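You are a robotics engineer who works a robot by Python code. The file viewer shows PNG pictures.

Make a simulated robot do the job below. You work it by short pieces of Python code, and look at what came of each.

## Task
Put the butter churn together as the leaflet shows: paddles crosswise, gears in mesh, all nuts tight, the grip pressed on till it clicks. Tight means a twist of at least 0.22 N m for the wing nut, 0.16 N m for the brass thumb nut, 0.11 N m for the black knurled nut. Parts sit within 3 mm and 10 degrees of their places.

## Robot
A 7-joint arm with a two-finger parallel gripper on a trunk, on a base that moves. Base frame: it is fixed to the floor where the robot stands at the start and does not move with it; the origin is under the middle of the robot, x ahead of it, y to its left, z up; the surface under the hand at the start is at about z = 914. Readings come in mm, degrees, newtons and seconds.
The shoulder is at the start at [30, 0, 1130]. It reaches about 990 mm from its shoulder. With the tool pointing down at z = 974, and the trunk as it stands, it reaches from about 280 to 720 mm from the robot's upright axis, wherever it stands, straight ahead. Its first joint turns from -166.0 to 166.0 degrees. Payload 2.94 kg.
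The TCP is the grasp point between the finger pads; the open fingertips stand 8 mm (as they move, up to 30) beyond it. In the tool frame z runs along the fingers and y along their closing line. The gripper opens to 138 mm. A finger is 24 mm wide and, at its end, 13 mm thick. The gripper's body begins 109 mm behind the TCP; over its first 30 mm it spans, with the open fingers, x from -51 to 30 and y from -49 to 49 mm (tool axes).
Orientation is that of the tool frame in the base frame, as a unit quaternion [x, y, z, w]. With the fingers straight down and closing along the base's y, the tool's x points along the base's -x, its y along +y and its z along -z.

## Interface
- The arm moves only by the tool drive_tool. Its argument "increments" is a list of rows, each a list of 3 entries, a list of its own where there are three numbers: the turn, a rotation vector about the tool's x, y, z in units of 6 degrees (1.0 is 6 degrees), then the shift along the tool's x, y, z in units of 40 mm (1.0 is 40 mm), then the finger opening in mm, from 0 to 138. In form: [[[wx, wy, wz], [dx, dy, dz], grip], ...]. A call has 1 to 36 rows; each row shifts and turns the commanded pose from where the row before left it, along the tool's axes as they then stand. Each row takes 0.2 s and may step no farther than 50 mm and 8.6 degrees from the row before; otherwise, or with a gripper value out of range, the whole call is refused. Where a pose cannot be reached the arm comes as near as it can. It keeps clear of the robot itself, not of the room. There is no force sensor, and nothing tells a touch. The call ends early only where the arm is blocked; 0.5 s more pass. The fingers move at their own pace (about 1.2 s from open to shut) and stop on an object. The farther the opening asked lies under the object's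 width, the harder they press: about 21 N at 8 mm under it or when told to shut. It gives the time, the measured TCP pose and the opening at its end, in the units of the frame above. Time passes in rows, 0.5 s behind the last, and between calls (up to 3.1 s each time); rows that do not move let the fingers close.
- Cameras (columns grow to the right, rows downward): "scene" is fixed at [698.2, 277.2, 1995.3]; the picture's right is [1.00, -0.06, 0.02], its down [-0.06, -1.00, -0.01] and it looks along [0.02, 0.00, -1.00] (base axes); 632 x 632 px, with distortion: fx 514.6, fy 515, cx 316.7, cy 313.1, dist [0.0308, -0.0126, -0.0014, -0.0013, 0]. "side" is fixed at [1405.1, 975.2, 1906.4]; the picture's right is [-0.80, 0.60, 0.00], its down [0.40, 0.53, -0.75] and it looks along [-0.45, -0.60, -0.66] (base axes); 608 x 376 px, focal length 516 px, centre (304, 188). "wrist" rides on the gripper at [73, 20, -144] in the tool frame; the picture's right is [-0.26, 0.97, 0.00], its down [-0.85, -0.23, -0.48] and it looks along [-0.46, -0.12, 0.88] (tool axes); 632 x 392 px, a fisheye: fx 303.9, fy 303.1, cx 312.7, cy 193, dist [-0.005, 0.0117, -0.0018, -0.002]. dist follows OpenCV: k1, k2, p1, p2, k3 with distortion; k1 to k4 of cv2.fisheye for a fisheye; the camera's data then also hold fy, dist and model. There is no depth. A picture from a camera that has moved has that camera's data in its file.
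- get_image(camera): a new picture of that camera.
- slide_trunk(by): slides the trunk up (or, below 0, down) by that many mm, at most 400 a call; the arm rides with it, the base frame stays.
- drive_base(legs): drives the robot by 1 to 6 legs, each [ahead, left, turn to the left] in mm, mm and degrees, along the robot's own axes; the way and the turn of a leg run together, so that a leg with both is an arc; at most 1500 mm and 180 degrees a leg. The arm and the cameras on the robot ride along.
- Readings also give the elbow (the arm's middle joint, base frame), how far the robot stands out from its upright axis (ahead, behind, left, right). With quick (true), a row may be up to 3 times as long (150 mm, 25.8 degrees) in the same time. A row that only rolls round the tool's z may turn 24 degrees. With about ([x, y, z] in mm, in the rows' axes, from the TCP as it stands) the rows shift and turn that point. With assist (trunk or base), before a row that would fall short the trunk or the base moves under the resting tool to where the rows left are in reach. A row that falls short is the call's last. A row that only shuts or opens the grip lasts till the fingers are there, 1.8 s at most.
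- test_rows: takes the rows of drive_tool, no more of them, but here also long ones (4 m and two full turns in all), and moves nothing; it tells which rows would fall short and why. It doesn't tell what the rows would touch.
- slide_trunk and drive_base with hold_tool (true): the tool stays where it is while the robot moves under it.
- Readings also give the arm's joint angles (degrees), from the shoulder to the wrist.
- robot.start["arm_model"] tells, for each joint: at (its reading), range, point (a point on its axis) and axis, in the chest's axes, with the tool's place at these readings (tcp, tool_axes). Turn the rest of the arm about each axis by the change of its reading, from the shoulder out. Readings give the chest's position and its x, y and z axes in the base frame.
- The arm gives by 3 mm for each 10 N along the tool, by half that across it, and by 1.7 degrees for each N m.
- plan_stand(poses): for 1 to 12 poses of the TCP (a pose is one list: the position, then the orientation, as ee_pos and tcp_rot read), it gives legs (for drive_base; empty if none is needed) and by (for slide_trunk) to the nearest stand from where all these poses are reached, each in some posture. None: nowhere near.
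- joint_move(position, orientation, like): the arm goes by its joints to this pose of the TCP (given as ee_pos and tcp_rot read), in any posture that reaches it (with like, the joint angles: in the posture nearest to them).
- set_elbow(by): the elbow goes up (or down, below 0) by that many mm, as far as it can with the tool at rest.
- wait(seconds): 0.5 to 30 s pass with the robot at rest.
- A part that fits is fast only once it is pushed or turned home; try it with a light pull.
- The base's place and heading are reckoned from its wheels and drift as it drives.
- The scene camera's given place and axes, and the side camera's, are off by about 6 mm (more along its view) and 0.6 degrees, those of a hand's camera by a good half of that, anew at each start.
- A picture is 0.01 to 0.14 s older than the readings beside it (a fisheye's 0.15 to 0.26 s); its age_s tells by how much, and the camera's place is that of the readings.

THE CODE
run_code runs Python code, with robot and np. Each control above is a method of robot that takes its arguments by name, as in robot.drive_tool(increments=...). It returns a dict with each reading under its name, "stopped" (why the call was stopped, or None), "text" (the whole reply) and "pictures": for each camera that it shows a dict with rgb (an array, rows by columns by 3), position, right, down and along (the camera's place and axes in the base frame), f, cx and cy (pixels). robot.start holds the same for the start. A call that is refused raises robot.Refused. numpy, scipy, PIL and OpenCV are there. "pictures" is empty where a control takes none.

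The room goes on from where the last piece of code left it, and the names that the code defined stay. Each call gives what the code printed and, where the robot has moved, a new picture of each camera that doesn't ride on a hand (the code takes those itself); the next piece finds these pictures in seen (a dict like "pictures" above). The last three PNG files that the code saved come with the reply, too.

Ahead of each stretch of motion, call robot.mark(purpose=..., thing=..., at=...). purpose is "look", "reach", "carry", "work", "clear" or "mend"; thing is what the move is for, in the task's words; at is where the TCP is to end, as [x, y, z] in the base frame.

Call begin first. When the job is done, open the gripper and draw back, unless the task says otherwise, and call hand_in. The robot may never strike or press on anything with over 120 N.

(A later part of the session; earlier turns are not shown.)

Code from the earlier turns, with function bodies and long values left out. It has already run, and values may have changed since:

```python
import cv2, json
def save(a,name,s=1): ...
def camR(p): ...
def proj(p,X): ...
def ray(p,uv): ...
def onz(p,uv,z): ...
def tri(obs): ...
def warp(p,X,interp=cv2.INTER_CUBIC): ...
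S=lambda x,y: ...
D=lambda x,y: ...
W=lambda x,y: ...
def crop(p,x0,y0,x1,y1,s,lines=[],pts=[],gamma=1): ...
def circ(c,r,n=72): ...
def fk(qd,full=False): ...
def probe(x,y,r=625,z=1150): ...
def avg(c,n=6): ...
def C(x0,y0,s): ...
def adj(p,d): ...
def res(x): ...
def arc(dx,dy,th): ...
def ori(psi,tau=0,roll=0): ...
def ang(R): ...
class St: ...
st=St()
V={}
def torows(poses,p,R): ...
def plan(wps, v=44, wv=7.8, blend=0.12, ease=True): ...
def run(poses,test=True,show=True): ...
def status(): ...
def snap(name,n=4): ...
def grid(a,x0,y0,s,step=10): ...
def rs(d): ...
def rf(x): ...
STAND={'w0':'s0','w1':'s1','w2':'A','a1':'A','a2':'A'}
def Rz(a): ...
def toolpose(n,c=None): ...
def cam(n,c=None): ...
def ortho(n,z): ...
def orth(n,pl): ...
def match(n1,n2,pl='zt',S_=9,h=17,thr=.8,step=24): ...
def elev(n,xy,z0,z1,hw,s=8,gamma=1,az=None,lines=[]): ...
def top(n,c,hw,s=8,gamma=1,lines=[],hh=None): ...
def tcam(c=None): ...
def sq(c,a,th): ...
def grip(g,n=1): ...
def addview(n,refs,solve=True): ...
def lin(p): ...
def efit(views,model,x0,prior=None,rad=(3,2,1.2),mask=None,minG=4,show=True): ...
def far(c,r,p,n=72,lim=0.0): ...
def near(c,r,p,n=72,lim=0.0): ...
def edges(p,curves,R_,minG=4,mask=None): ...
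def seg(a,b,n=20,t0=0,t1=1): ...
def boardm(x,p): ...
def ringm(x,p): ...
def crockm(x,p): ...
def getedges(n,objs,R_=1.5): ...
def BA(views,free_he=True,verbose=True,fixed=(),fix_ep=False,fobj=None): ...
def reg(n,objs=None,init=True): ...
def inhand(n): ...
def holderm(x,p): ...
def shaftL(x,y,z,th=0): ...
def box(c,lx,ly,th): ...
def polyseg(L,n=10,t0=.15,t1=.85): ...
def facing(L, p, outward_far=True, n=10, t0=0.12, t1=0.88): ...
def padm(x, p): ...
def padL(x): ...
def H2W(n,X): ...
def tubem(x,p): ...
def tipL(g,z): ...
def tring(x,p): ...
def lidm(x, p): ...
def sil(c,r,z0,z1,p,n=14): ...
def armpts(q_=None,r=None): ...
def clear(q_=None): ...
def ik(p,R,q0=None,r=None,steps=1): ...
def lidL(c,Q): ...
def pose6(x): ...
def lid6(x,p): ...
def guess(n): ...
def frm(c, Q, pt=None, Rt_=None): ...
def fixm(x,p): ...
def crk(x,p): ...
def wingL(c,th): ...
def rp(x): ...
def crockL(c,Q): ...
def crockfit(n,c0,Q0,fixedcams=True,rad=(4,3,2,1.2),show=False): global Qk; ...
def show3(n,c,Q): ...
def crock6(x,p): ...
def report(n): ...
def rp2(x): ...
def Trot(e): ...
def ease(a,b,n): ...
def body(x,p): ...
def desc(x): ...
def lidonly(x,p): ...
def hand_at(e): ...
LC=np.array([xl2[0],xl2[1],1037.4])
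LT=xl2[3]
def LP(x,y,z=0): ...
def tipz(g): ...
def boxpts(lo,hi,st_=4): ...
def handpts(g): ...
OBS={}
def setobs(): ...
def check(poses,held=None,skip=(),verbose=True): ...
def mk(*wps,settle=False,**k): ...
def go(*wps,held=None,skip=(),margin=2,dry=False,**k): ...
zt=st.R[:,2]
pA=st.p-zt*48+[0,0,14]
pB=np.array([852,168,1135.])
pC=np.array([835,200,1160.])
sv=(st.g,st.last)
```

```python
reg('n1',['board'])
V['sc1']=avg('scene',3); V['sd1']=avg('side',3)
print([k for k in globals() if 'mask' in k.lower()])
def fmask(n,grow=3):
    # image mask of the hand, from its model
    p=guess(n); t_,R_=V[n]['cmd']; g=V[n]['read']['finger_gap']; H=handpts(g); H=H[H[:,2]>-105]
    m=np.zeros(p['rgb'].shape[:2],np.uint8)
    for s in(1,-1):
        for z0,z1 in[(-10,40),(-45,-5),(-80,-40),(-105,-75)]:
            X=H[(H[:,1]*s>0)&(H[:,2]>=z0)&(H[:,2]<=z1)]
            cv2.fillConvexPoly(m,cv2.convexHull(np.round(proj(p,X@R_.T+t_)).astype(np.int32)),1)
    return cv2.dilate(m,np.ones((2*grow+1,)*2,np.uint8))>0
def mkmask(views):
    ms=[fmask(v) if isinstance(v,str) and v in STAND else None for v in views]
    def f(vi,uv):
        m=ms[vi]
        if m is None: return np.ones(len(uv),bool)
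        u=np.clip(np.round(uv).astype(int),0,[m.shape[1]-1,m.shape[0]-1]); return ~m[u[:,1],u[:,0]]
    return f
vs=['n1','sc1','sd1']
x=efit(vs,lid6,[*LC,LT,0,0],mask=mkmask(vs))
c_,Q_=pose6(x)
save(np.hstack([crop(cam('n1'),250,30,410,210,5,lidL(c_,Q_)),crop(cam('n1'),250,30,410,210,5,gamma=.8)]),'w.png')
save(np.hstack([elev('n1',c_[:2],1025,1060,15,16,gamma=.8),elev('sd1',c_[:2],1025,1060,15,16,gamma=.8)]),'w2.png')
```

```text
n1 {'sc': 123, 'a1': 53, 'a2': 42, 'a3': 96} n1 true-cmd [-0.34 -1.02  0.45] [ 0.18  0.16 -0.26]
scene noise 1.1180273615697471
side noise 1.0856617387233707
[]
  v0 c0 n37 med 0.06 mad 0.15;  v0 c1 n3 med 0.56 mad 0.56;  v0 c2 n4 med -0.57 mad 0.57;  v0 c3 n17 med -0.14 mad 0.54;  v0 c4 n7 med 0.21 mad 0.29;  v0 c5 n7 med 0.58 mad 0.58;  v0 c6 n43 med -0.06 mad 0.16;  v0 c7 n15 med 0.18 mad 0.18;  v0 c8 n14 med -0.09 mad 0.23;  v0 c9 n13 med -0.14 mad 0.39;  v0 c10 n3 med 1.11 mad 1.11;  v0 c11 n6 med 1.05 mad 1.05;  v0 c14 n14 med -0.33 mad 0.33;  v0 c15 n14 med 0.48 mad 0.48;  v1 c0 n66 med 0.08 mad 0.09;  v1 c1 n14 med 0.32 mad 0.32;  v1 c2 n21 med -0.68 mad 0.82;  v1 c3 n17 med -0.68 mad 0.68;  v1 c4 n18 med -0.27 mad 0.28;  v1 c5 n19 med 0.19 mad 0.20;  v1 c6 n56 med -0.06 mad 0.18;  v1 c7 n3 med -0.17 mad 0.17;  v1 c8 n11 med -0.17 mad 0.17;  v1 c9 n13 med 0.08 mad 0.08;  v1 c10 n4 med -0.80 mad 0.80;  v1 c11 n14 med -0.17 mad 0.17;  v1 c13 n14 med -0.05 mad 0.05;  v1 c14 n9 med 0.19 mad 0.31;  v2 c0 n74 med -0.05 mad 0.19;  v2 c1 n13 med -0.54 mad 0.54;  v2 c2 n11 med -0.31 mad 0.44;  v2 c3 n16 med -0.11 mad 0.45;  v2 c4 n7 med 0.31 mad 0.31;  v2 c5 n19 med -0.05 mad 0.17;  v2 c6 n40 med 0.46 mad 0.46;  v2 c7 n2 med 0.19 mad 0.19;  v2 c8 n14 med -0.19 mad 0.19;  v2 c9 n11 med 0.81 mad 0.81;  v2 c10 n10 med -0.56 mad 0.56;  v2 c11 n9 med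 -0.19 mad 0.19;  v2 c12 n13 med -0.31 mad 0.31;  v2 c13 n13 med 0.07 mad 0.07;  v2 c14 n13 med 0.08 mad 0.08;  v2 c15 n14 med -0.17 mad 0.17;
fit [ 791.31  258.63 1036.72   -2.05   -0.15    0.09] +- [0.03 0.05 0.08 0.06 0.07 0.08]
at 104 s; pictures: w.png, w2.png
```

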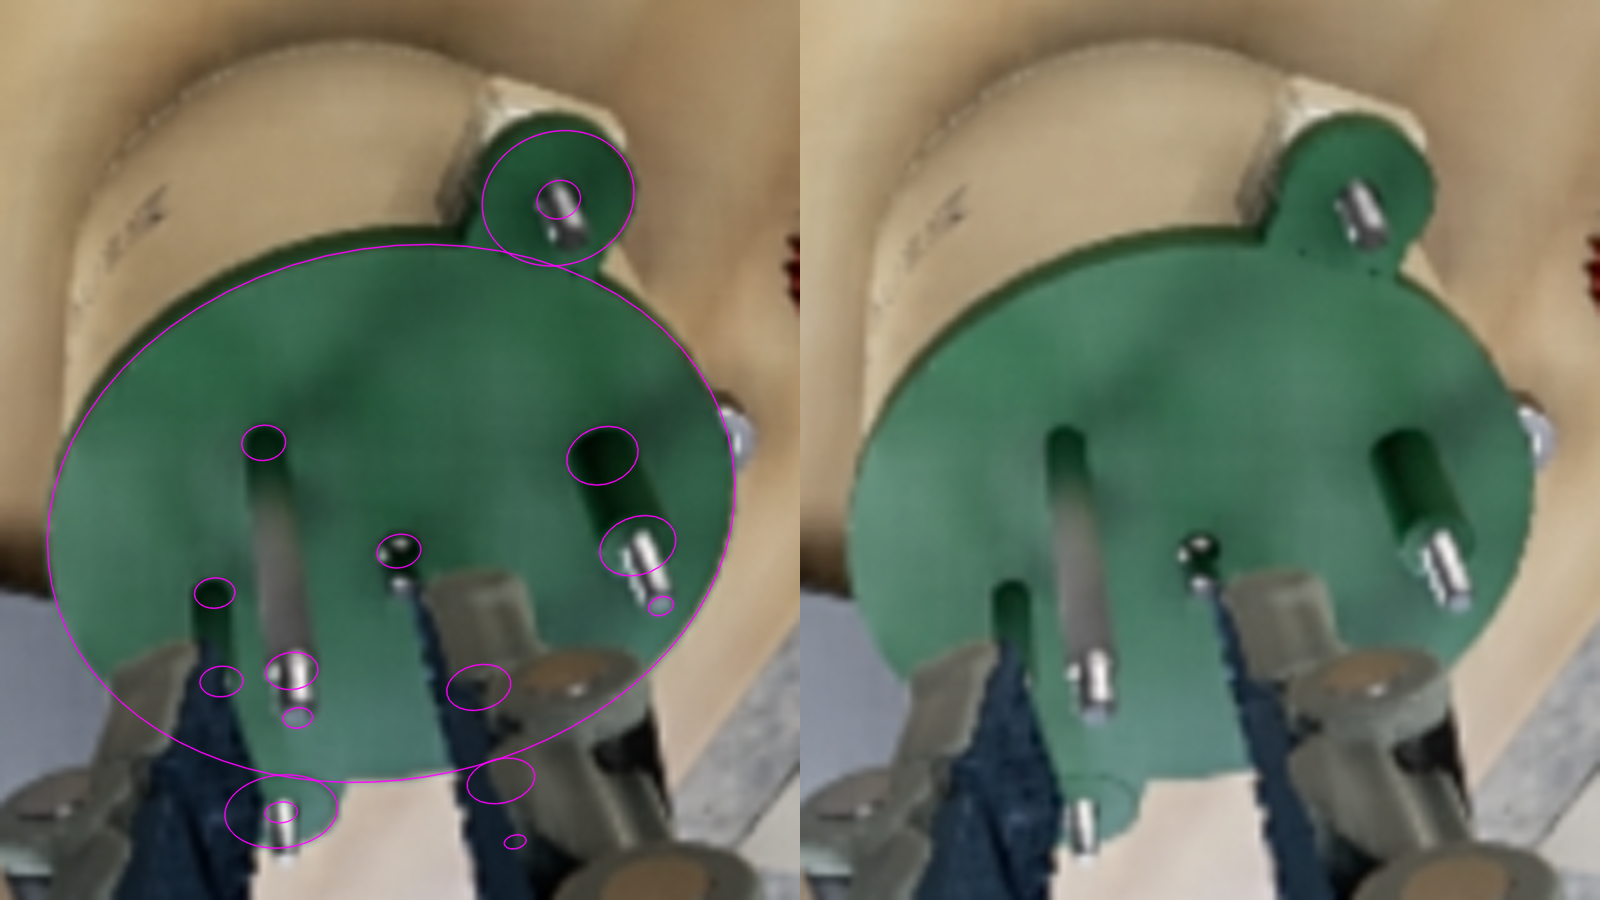

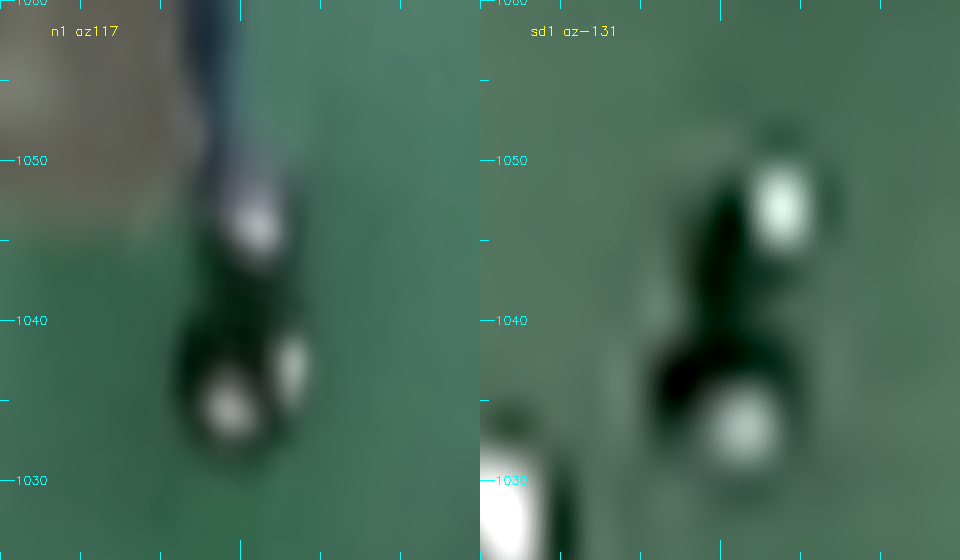

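```python
LC=np.array([791.3,258.65,1037.0]); LT=-2.0; setobs()
OBS.update(plate=(862,418,74,940),knob=(877,441,8,958),crankpin=(677,353,5,965),crankhub=(678.5,282,14,936))
c1=np.array([708.4,399.9,936]); c2=np.array([814.5,612.5,936])
save(np.vstack([np.hstack([top(v,c1,25,10,gamma=.8,lines=wingL(c1,128)) for v in['sc1','sd1']]),np.hstack([top(v,c2,25,10,gamma=.8,lines=wingL(c2,-40)) for v in['sc1','sd1']])]),'w.png')
pH=np.array([708.4,399.9,1000.])
W=[((790,270,1160),ori(125,8),24),((728,368,1115),ori(128,0),36),((710,397,1050),ori(128,0),36),(pH,ori(128,0),36,30)]
go(*W,settle=True,dry=True)
for w in W: q_=ik(w[0],w[1]); print(np.round(q_),clear(q_))
```

```text
clearance: crankpin 19.0@11, tall 21.2@2, pstudL 29.2@5, postL 42.6@5, board 44.6@11, pstudR 48.2@3 of 12
every row is in reach
[ 34.  44. -13.  59.  17.  78. -85.] [244. 299. 327. 344.]
[ 23.  58. -15.  39.  13.  84. -73.] [185. 217. 249. 250.]
[ 21.  65. -15.  36.  14.  80. -71.] [153. 176. 200. 202.]
[ 20.  68. -15.  38.  15.  75. -71.] [138. 157. 173. 188.]
at 104 s; pictures: scene, side, w.png
```

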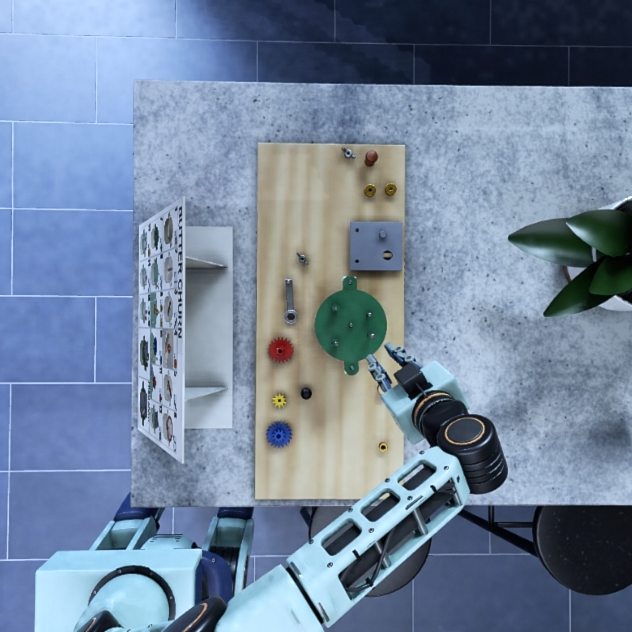

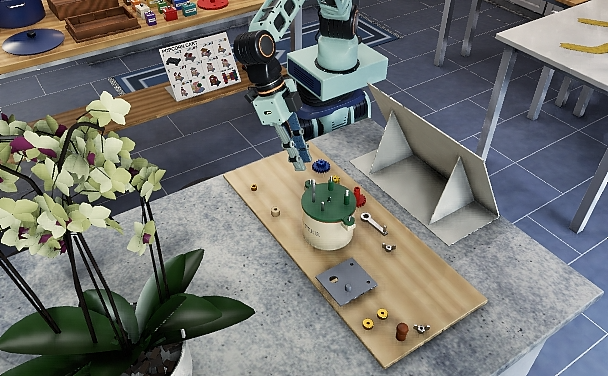

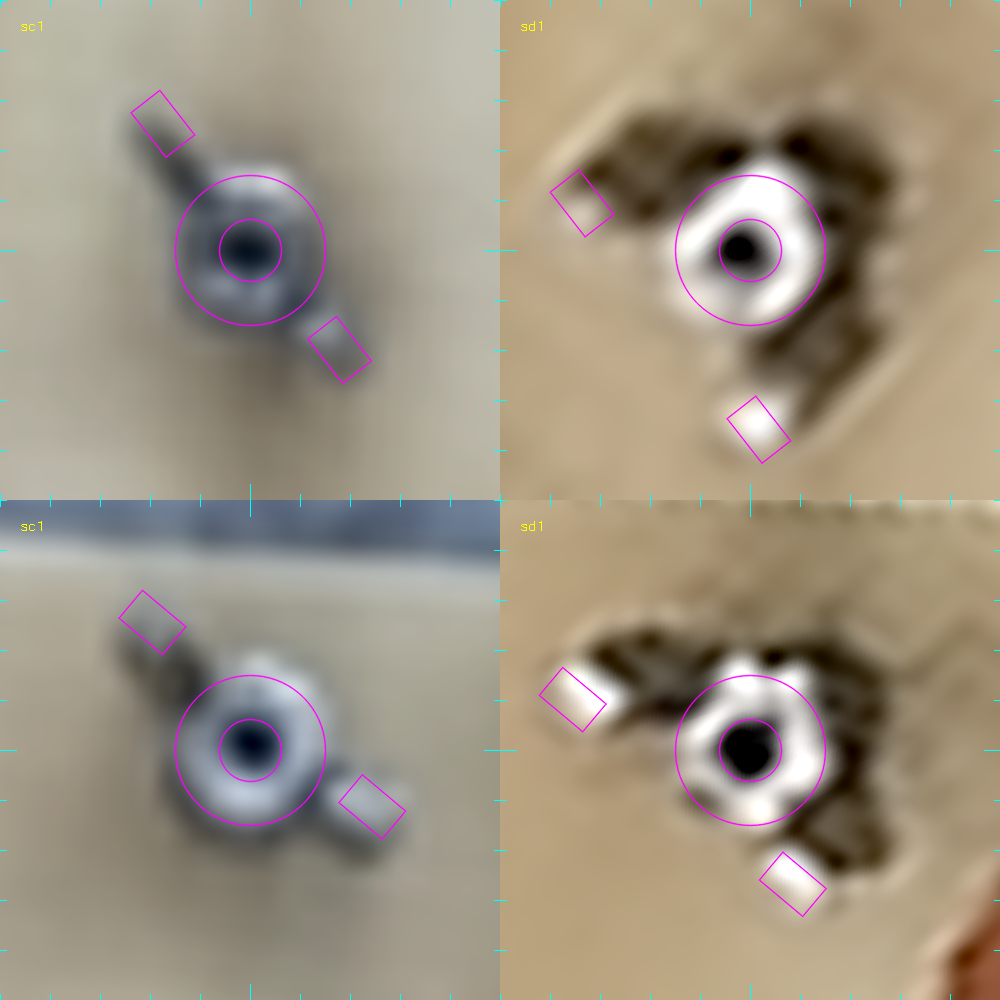

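```python
robot.mark(purpose='reach',thing='wing nut',at=[708.4,399.9,957])
W=[((790,270,1166),ori(125,8),24),((728,368,1115),ori(128,0),24),((710,397,1050),ori(128,0),34),(pH,ori(128,0),34,30)]
go(*W,settle=True)
snap('n2'); reg('n2',['board']); save(V['n2']['rgb'],'w.png',2)
save(np.hstack([top('n2',c1,25,14,gamma=.8,lines=wingL(c1,128)),elev('n2',c1[:2],915,965,25,14,gamma=.8)]),'w2.png')
```

```text
clearance: crankpin 19.9@11, tall 24.2@2, pstudL 32.0@5, board 44.7@11, postL 44.8@5, studL 52.0@6 of 12
t 106.7 cmd [ 708.4  399.9 1000. ] [128.  -0.   0.] | meas-cmd [-1.9 -0.2 -1.2] [ 0.1   0.21 -0.21] gap 34.0 q [21.1, 68.2, -12.1, 38.2, 11.7, 74.4, -69.9] up 3.0
n2 cam in cmd tool [  72.2    21.13 -143.5 ]
n2 {'sc': 69, 'a1': 21, 'a2': 6, 'a3': 22} n2 true-cmd [-0.38 -0.55 -0.68] [-0.02  0.11 -0.09]
at 107 s; pictures: scene, side, w.png, w2.png
```

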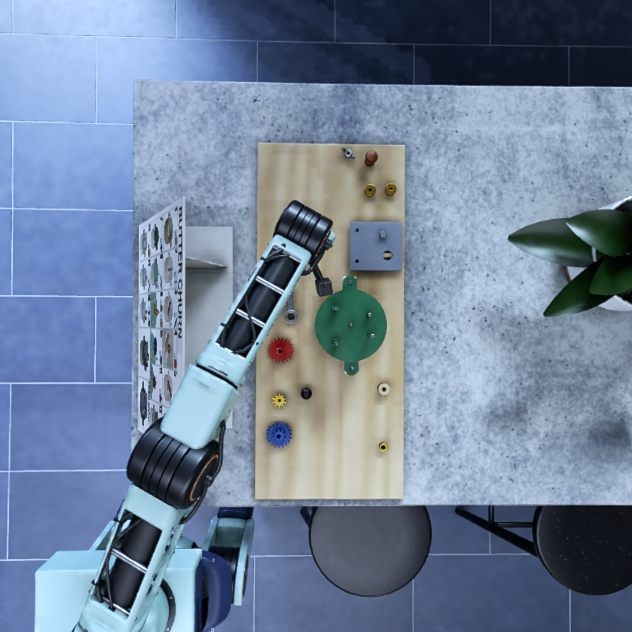

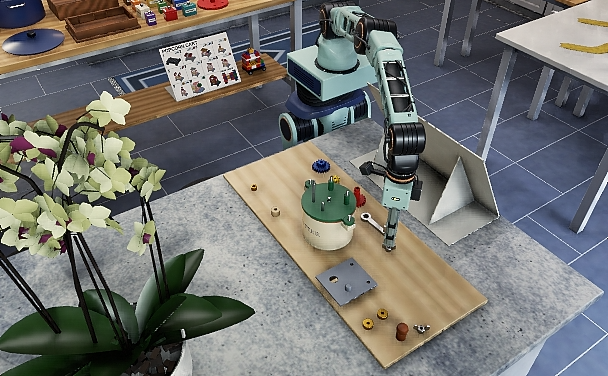

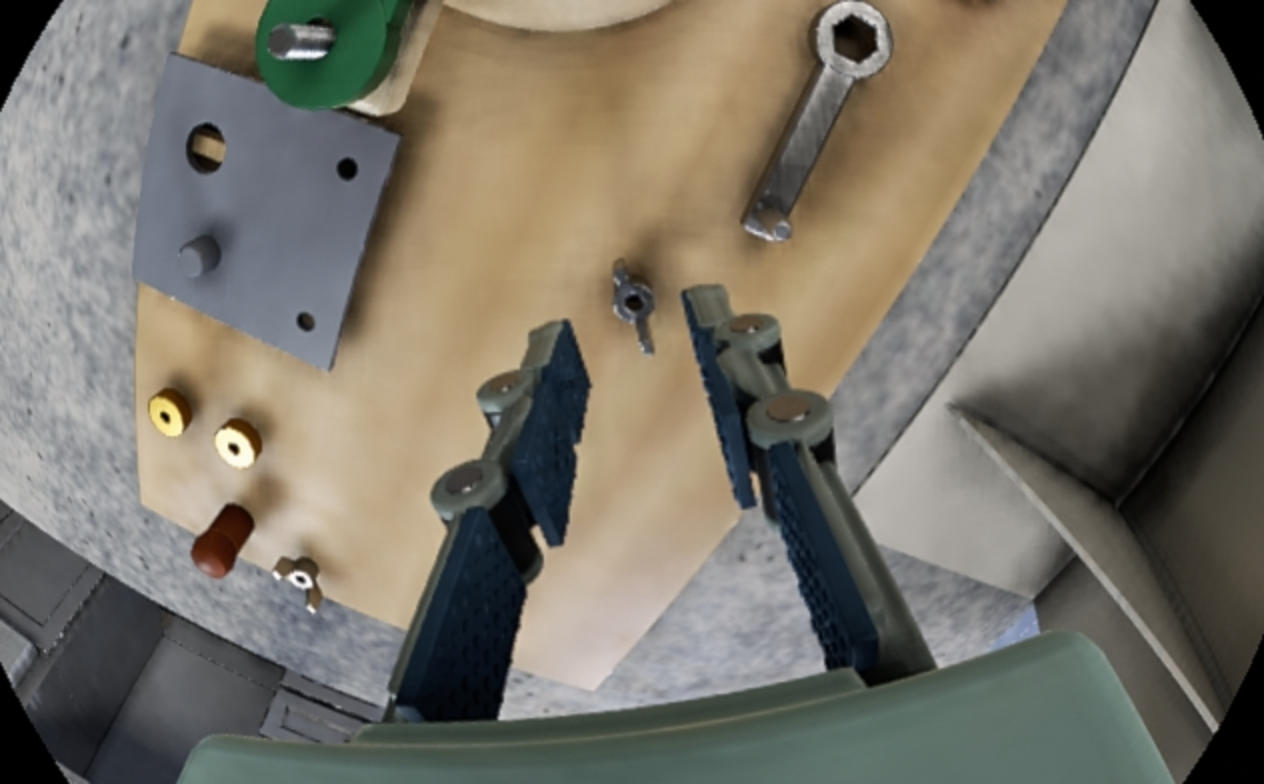

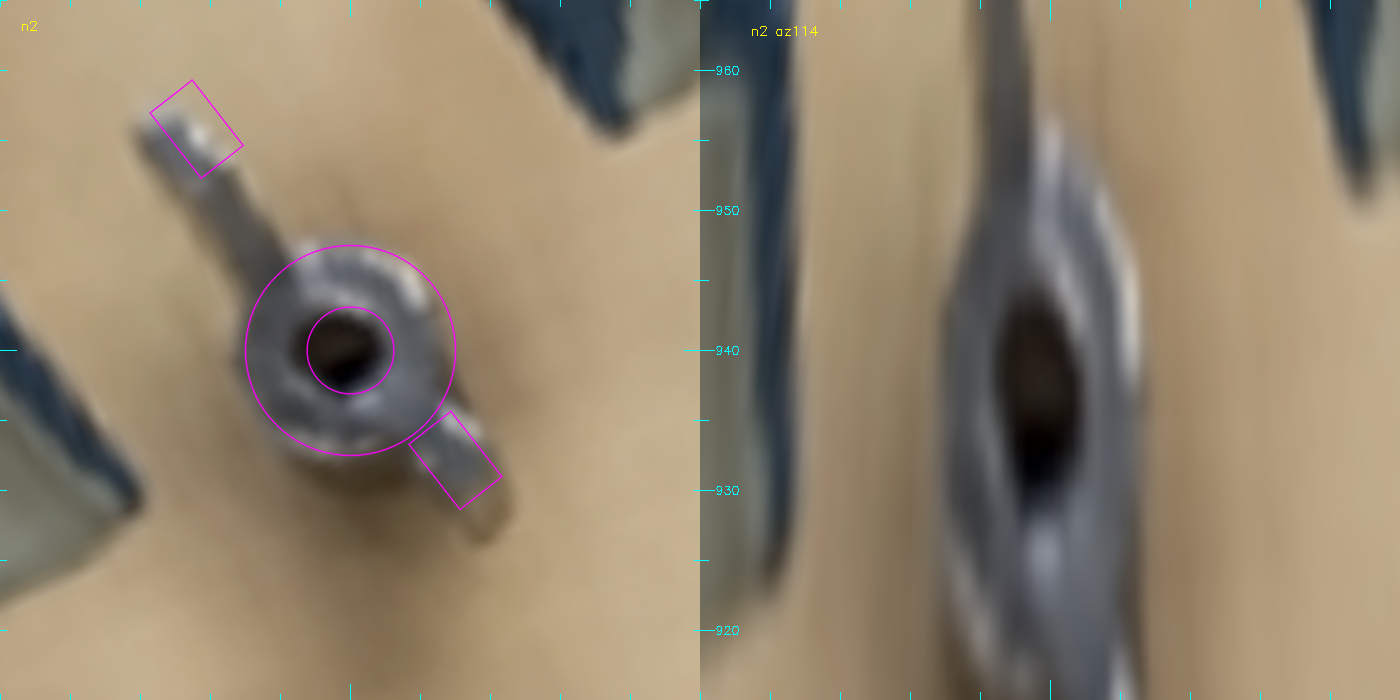

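```python
def wingm(x,p):
    c=np.array(x[:3]); Q=Rz(x[3]); L,s=far(c,x[4],p,48,-.1); loc=(L-c)@Q
    out=[(L,s&(np.abs(loc[:,1])>3.5)),circ(c,x[5],24)]
    for s_ in(1,-1):
        for t_ in(1,-1): out.append(seg(c+Q@[s_*11,t_*1.8,x[6]],c+Q@[s_*16,t_*1.8,x[6]],6))
    return out
x=efit(['n2','sc1','sd1'],wingm,[707.6,400,936,130,7.4,3.1,10.5],prior=[3,3,2,5,.5,.5,2],rad=(1.5,1.2))
c1=x[:3]
sL=LP(0,80)
save(np.hstack([top('n2',c1,22,14,gamma=.8,lines=wingL(c1,x[3])),crop(cam('n2'),118,0,206,77,8,[circ(sL,13),circ(sL,3.7),circ(sL+[0,0,12.6],3),circ(sL+[0,0,12.6],2.2)])]),'w.png')
save(np.hstack([crop(cam('n2'),60,190,170,310,7),crop(cam('n2'),360,0,460,120,7)]),'w2.png')
```

```text
v0 c0 n15 med 0.01 mad 0.38;  v0 c1 n25 med -0.00 mad 0.18;  v0 c2 n4 med -0.10 mad 0.22;  v0 c3 n6 med 0.05 mad 0.24;  v0 c4 n6 med 0.20 mad 0.37;  v0 c5 n6 med 0.17 mad 0.59;  v1 c0 n14 med -0.23 mad 0.47;  v1 c1 n19 med -0.25 mad 0.31;  v1 c2 n6 med -0.09 mad 0.09;  v1 c3 n6 med 0.52 mad 0.52;  v1 c4 n4 med -0.27 mad 0.27;  v1 c5 n3 med -0.42 mad 0.42;  v2 c0 n10 med -0.91 mad 0.91;  v2 c1 n23 med -0.11 mad 0.12;  v2 c2 n6 med 1.17 mad 1.17;  v2 c3 n6 med 0.09 mad 0.09;  v2 c4 n6 med -0.88 mad 0.88;  v2 c5 n6 med 0.23 mad 0.23;
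fit [707.45 399.62 936.08 133.28   6.93   3.23   9.52] +- [0.11 0.15 0.46 0.28 0.1  0.06 0.57]
at 107 s; pictures: w.png, w2.png
```

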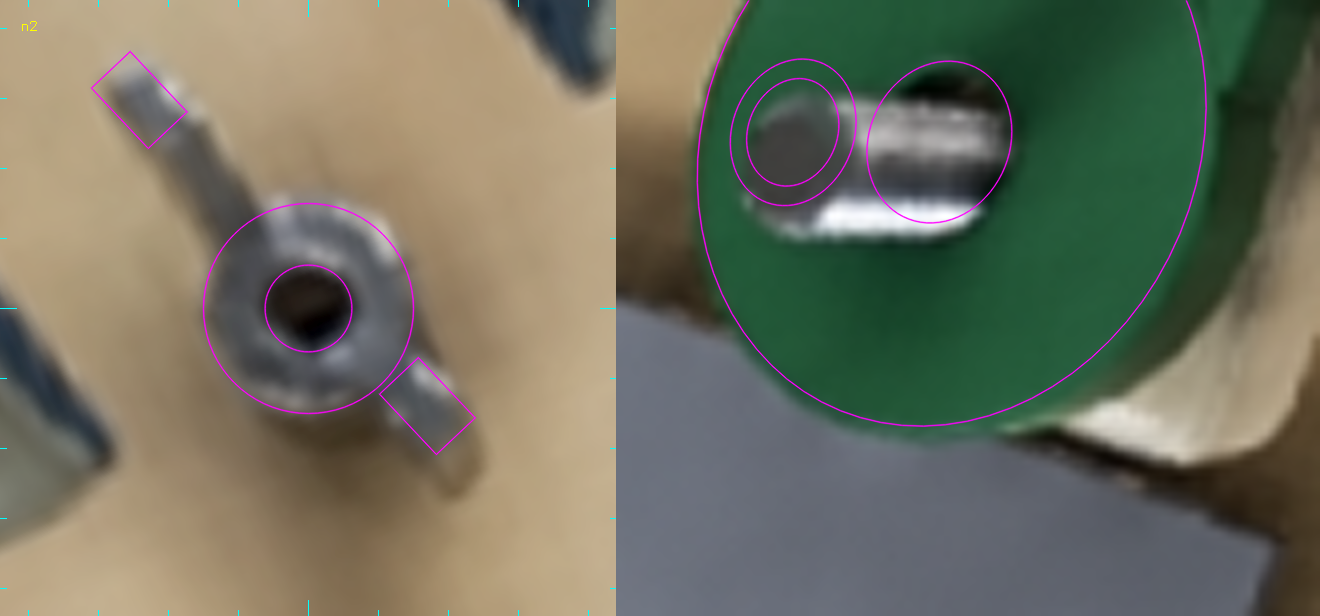

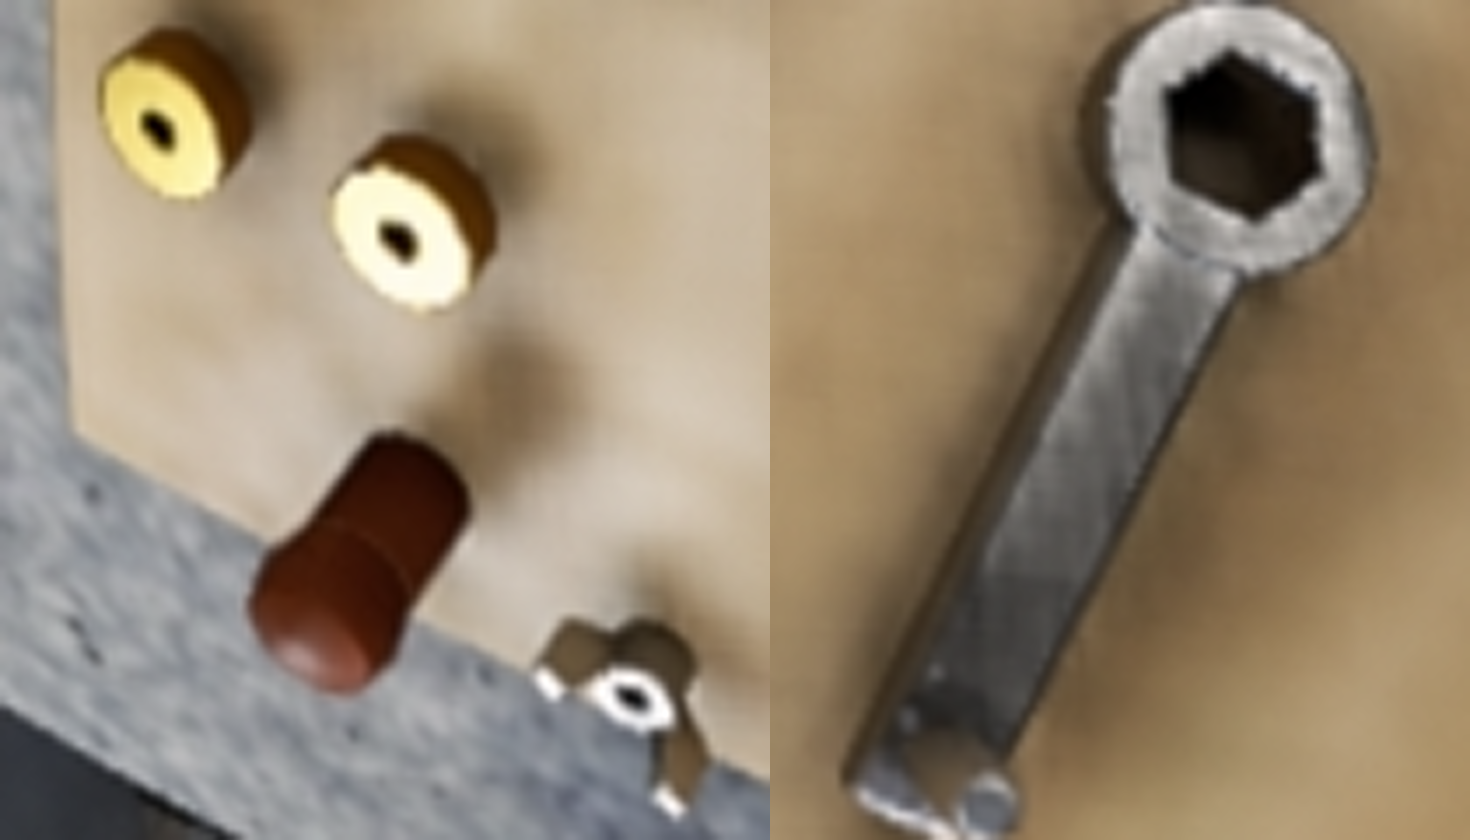

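```python
pg=np.array([707.85,400.25,957.4])
go((pg+[0,0,20],ori(132,0),30,25),(pg,ori(132,0),30,14),margin=1,settle=False)
grip(0)
snap('n3'); save(crop(cam('n2')|{'rgb':V['n3']['rgb']},250,110,400,250,7),'w.png')
```

```text
clearance: board 2.1@4, crankpin 10.1@3, pstudL 21.0@4, postL 26.9@4, studL 41.9@4, plate 43.2@4 of 4
t 107.8 cmd [707.85 400.25 957.4 ] [132.  -0.   0.] | meas-cmd [-0.85  0.15 -1.  ] [-0.1   0.05 -0.16] gap 30.2 q [20.4, 71.6, -14.1, 38.5, 14.2, 71.1, -74.6] up 3.0
t 108.6 cmd [707.85 400.25 957.4 ] [132.  -0.   0.] | meas-cmd [-0.65  0.25 -1.2 ] [-0.1   0.05 -0.16] gap 15.6 q [20.4, 71.7, -14.1, 38.5, 14.2, 71.1, -74.6] up 3.0
n3 cam in cmd tool [  71.52   20.33 -143.4 ]
at 109 s; pictures: scene, side, w.png
```

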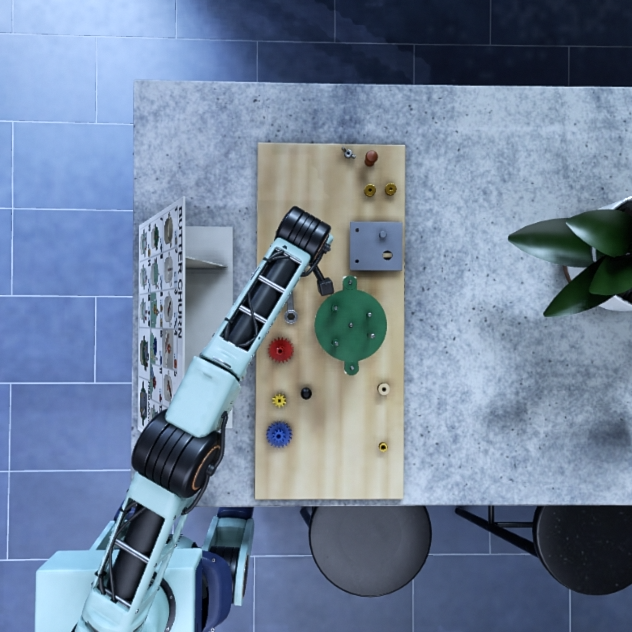

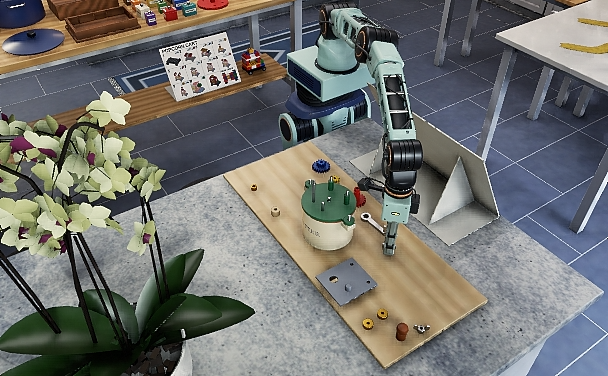

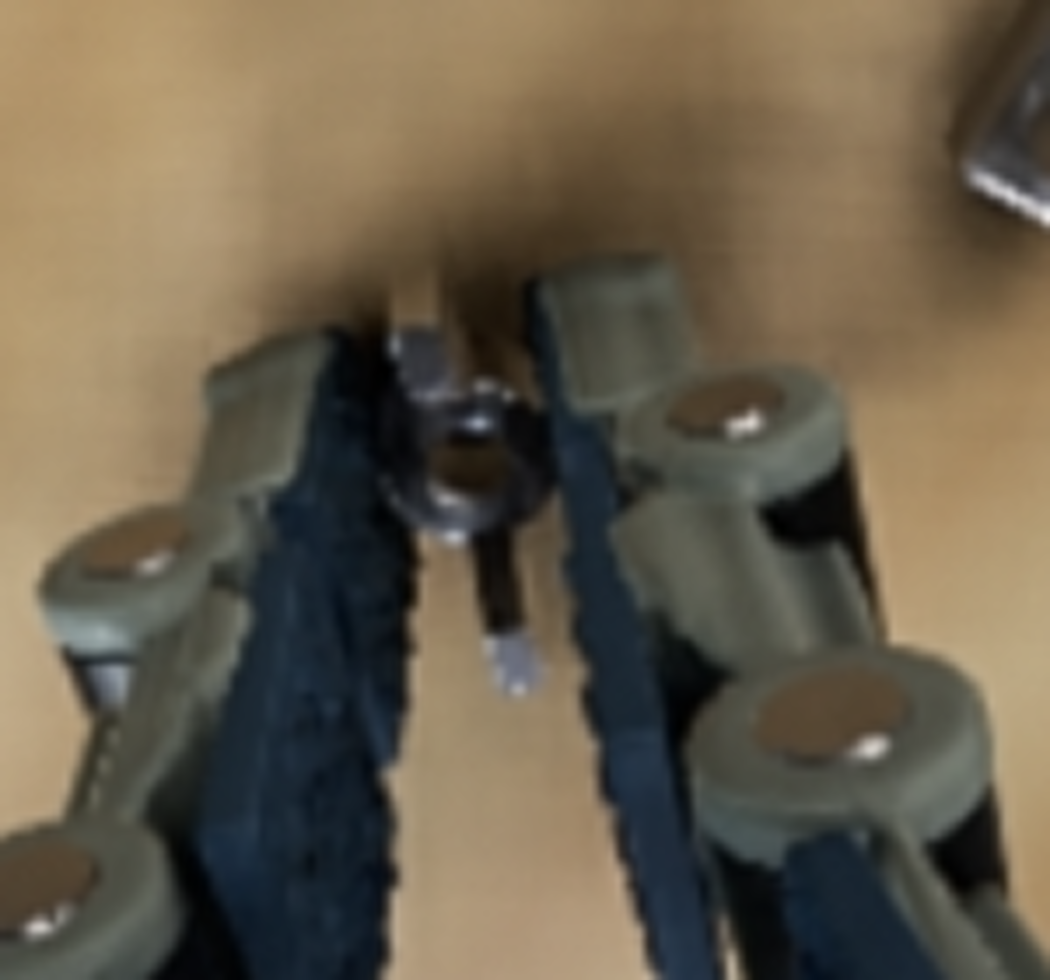

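```python
ph=inhand('n3')
xh=efit([ph],lambda x,p:wingm([x[0],x[1],-20.6,x[2],x[3],x[4],x[5]],p),[0,0,0,7.2,3.2,10.5],prior=[3,3,5,.5,.5,1],rad=(2,1.2))
save(top(ph,[xh[0],xh[1],-20.6],22,14,gamma=.7,lines=wingL([xh[0],xh[1],-20.6],xh[2])),'w2.png')
heldW=np.vstack([circ([0,0,31.2],8,12),[[17,0,25],[-17,0,25]]])
sL=LP(0,80)+[0,1,0]
W=[(st.p+[0,0,25],None,0,20),((716,392,1060),ori(165),0),((745,370,1112),ori(195),0),((sL[0],sL[1],1116),ori(211),0,30)]
robot.mark(purpose='carry',thing='wing nut',at=[sL[0],sL[1],1081])
go(*W,settle=True,held=heldW,skip=('board',),margin=6)
snap('n4'); reg('n4',['board']); save(V['n4']['rgb'],'w.png',2)
```

```text
v0 c0 n14 med 0.04 mad 0.11;  v0 c1 n19 med -0.01 mad 0.23;  v0 c2 n6 med 0.44 mad 0.51;  v0 c3 n6 med -0.43 mad 0.43;  v0 c4 n4 med 0.10 mad 0.47;  v0 c5 n6 med 0.03 mad 0.24;
fit [-0.05 -0.07  1.65  7.57  3.21  9.41] +- [0.07 0.05 0.21 0.07 0.06 0.46]
clearance: crankpin 19.1@1, pstudL 25.1@1, studL 34.4@12, postL 34.9@1, lugL 45.2@9, crock 48.0@13 of 15
t 111.8 cmd [ 794.09  339.6  1116.  ] [-149.   -0.    0.] | meas-cmd [-1.59  0.6  -1.7 ] [ 0.17 -0.19 -0.15] gap 15.6 q [33.0, 62.7, -2.5, 29.0, 2.1, 88.1, -158.2] up 3.0
n4 cam in cmd tool [  71.05   19.24 -143.5 ]
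n4 {'sc': 149, 'a1': 65, 'a2': 24, 'a3': 9} n4 true-cmd [-2.03 -0.36 -0.33] [ 0.15  0.03 -0.48]
at 112 s; pictures: scene, side, w2.png, w.png
```

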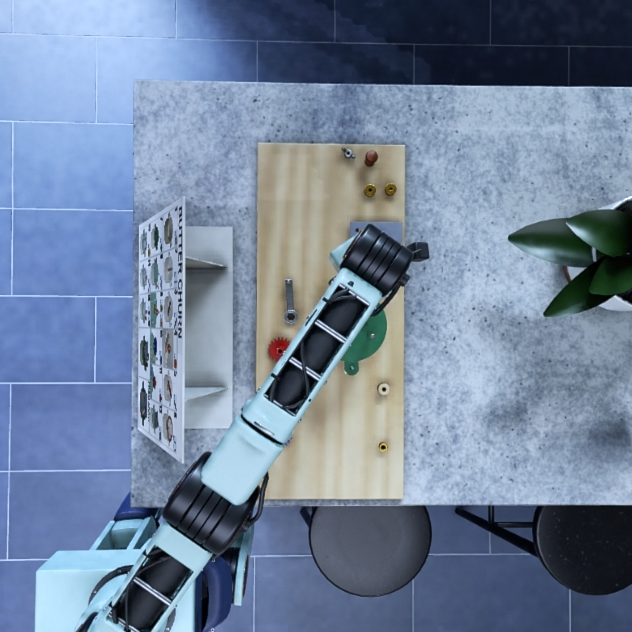

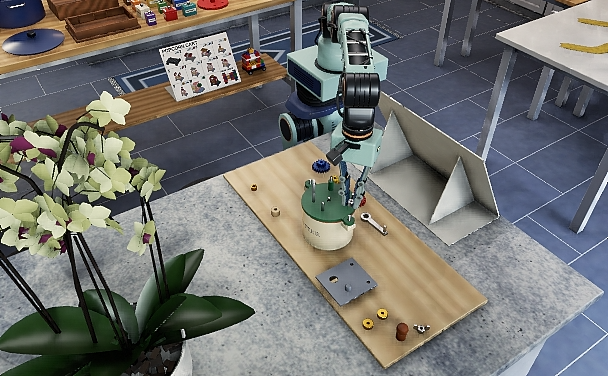

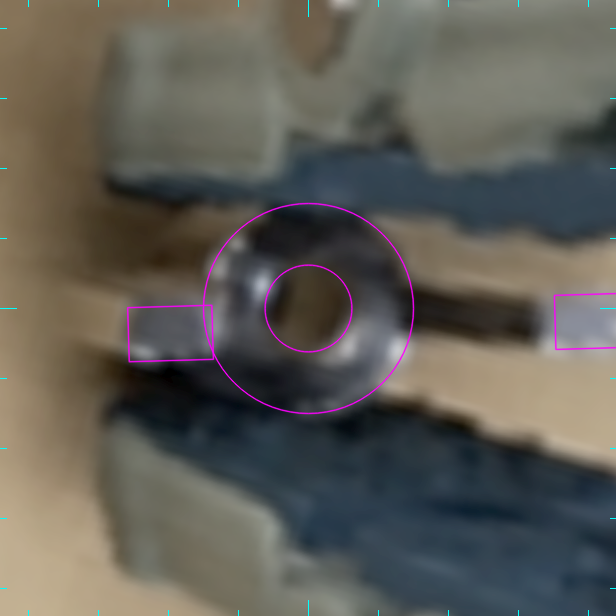

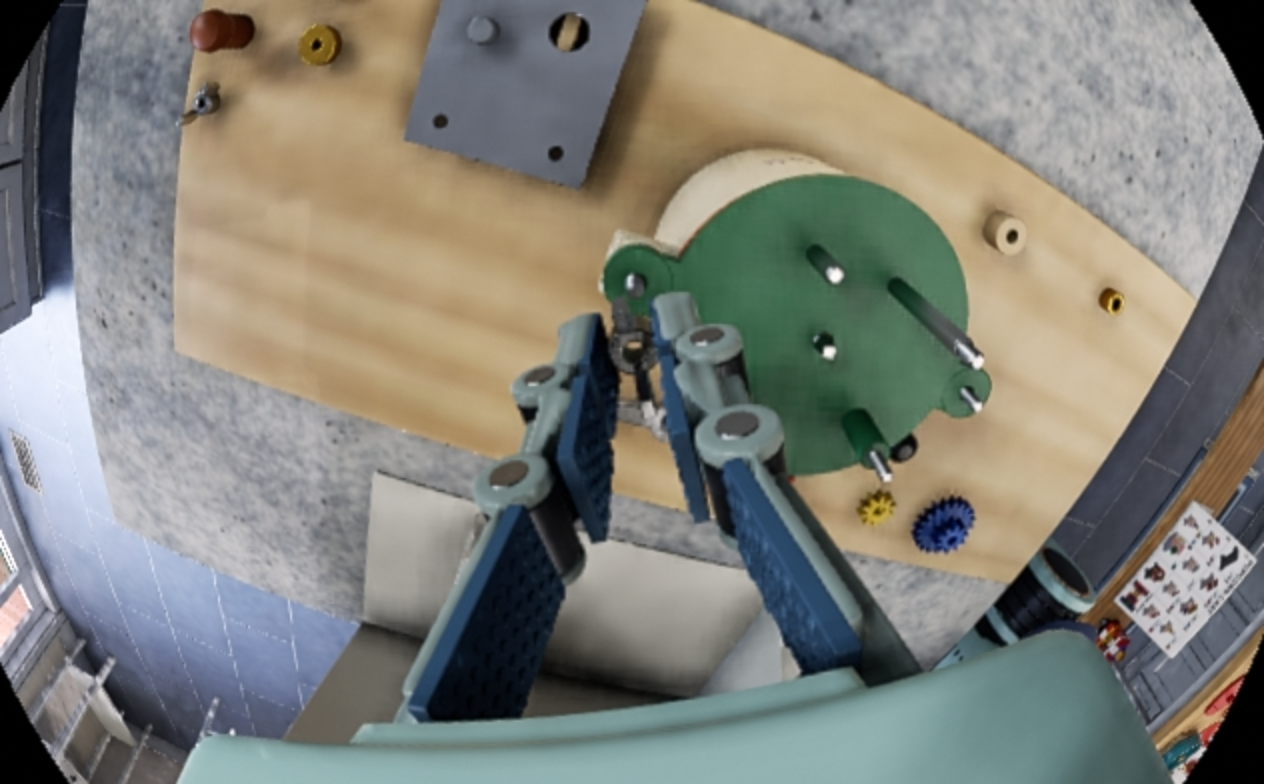

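```python
vs=['n1','n4','sc1']
x=efit(vs,lid6,[*LC,LT,0,0],prior=[5,5,5,5,.2,.2],mask=mkmask(vs))
x4=efit(['n4'],lid6,x,prior=[5,5,5,5,.05,.05],mask=mkmask(['n4']))
c_,Q_=pose6(x4); s4=c_+Q_@[0,80,0]; print('hole by lid fit',s4)
def studm(x,p):
    return sil(x[:2],3,1039,x[2]-2,p,8)+[far(np.r_[x[:2],x[2]-.8],2.9,p,24,0)]
xs=efit(['n2','n4'],studm,[*s4[:2],1049.3],prior=[2,2,1],rad=(2,1.2))
xs4=efit(['n4'],studm,xs,prior=[2,2,.05],rad=(1.2,1))
t_,R_=toolpose('n4'); print('tool',t_,ang(R_))
ph=inhand('n4'); xh=efit([ph],lambda x,p:wingm([x[0],x[1],-20.6,x[2],x[3],x[4],x[5]],p),xh,prior=[3,3,5,.5,.5,1],rad=(1.5,1.2))
def studL_(x): return [circ([*x[:2],x[2]],2.2),circ([*x[:2],x[2]-.8],3),circ([*x[:2],1037],3)]
save(np.hstack([crop(cam('n4'),295,115,345,165,14,studL_(xs)+[circ(s4,13)],gamma=.8),crop(cam('n4'),295,115,345,165,14,gamma=.8),crop(cam('n2'),128,0,178,50,14,studL_(xs))]),'w.png')
```

```text
v0 c0 n37 med 0.08 mad 0.16;  v0 c1 n4 med 0.63 mad 0.63;  v0 c2 n4 med -0.43 mad 0.44;  v0 c3 n18 med -0.29 mad 0.48;  v0 c4 n7 med 0.25 mad 0.25;  v0 c5 n7 med 0.57 mad 0.57;  v0 c6 n42 med -0.07 mad 0.07;  v0 c7 n15 med 0.17 mad 0.18;  v0 c8 n14 med -0.18 mad 0.19;  v0 c9 n13 med -0.30 mad 0.56;  v0 c10 n3 med 1.08 mad 1.08;  v0 c11 n7 med 0.95 mad 0.95;  v0 c14 n14 med -0.42 mad 0.42;  v0 c15 n14 med 0.45 mad 0.45;  v1 c0 n33 med -0.17 mad 0.17;  v1 c1 n12 med 0.38 mad 0.57;  v1 c2 n19 med 0.56 mad 0.56;  v1 c3 n16 med 0.01 mad 0.25;  v1 c4 n8 med 0.16 mad 0.44;  v1 c5 n22 med 0.33 mad 0.33;  v1 c6 n37 med 0.07 mad 0.20;  v1 c8 n14 med 0.08 mad 0.08;  v1 c9 n14 med -0.05 mad 0.17;  v1 c10 n14 med -0.42 mad 0.42;  v1 c11 n12 med -0.80 mad 0.80;  v1 c15 n14 med -0.29 mad 0.29;  v2 c0 n66 med 0.02 mad 0.08;  v2 c1 n14 med 0.32 mad 0.32;  v2 c2 n21 med -0.68 mad 0.80;  v2 c3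 n17 med -0.68 mad 0.68;  v2 c4 n18 med -0.29 mad 0.29;  v2 c5 n19 med 0.19 mad 0.20;  v2 c6 n57 med -0.05 mad 0.08;  v2 c7 n3 med -0.17 mad 0.17;  v2 c8 n11 med -0.17 mad 0.17;  v2 c9 n13 med 0.08 mad 0.20;  v2 c10 n4 med -0.80 mad 0.80;  v2 c11 n14 med -0.18 mad 0.18;  v2 c13 n14 med -0.06 mad 0.06;  v2 c14 n8 med -0.49 mad 0.75;
fit [ 791.37  258.64 1036.76   -2.07   -0.09    0.09] +- [0.02 0.03 0.06 0.04 0.05 0.05]
  v0 c0 n32 med -0.07 mad 0.07;  v0 c1 n14 med 0.29 mad 0.41;  v0 c2 n19 med 0.52 mad 0.52;  v0 c3 n16 med 0.14 mad 0.19;  v0 c4 n8 med 0.17 mad 0.51;  v0 c5 n22 med 0.37 mad 0.37;  v0 c6 n37 med -0.06 mad 0.31;  v0 c8 n14 med 0.09 mad 0.12;  v0 c9 n14 med 0.03 mad 0.13;  v0 c10 n14 med -0.39 mad 0.39;  v0 c11 n12 med -0.76 mad 0.76;  v0 c15 n14 med -0.25 mad 0.25;
fit [ 791.42  258.65 1036.62   -2.04   -0.09    0.06] +- [0.03 0.06 0.12 0.06 0.04 0.04]
hole by lid fit [ 794.27  338.6  1036.71]
  v0 c1 n1 med 1.05 mad 1.05;  v0 c2 n11 med -0.08 mad 0.28;  v1 c0 n8 med 0.00 mad 0.00;  v1 c1 n8 med -0.03 mad 0.09;  v1 c2 n12 med -0.04 mad 0.19;
fit [ 794.9   339.53 1047.71] +- [0.08 0.06 0.14]
  v0 c0 n8 med 0.11 mad 0.11;  v0 c1 n8 med 0.11 mad 0.11;  v0 c2 n11 med 0.01 mad 0.18;
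fit [ 794.9   339.43 1047.71] +- [0.13 0.09 0.04]
tool [ 792.07  339.25 1115.67] [-149.48   -0.05   -0.15]
  v0 c0 n13 med -0.03 mad 0.31;  v0 c1 n20 med 0.03 mad 0.16;  v0 c2 n6 med 0.37 mad 0.37;  v0 c3 n6 med -0.52 mad 0.52;  v0 c4 n4 med -0.33 mad 0.33;  v0 c5 n4 med 0.12 mad 0.12;
fit [ 0.48 -0.06  1.41  7.07  3.66  9.83] +- [0.08 0.06 0.22 0.08 0.06 0.5 ]
at 112 s; pictures: none, as the robot has not moved
```

View /tmp/w.png

```text
The path /tmp/w.png does not exist. Please provide a valid path.
```

```python
save(np.hstack([crop(cam('n4'),295,115,345,165,11,studL_(xs)+[circ(s4,13)],gamma=.8),crop(cam('n4'),295,115,345,165,11,gamma=.8),crop(cam('n2'),128,0,178,50,11,studL_(xs))]),'w.png')
save(np.hstack([top(inhand(n),[0,0,-20.6],22,14,gamma=.7,lines=wingL([0,0,-20.6],1.5)) for n in('n3','n4')]),'w2.png')
```

```text
at 112 s; pictures: w.png, w2.png
```

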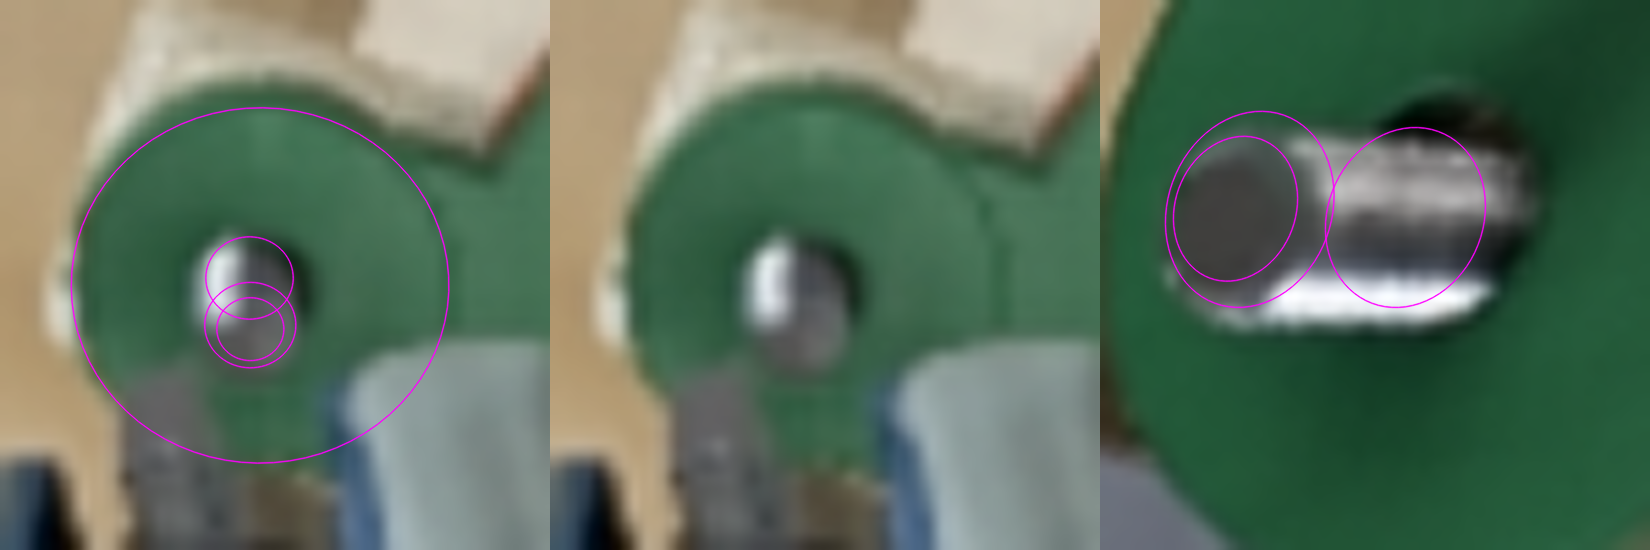

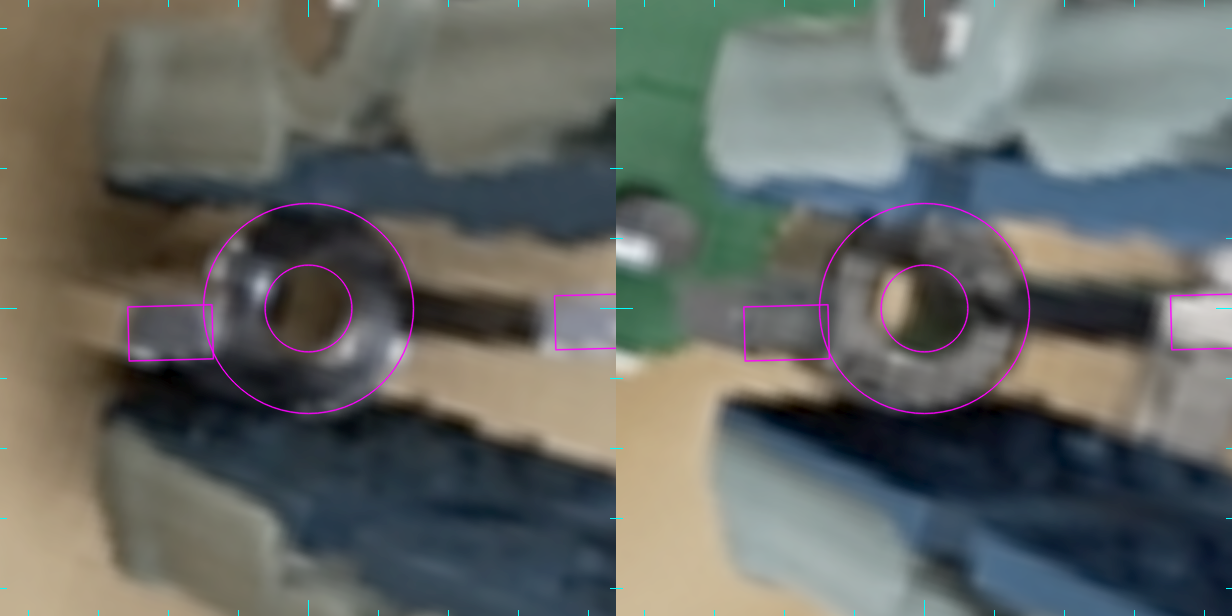

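```python
X,e=tri([(cam('n2'),np.array([125/11+128-.5,220/11-.5])),(cam('n4'),np.array([252/11+295-.5,338/11+115-.5]))]); print(X,e)
save(np.hstack([top('n4',X,9,28,gamma=.8,lines=studL_(X)),top('n2',X,9,28,gamma=.8,lines=studL_(X)),top('n1',X,9,28,gamma=.8,lines=studL_(X))]),'w.png')
```

```text
[ 794.61  339.6  1048.65] [array([ 0.1, -0.7]), array([-0.3, -0. ])]
at 112 s; pictures: w.png
```

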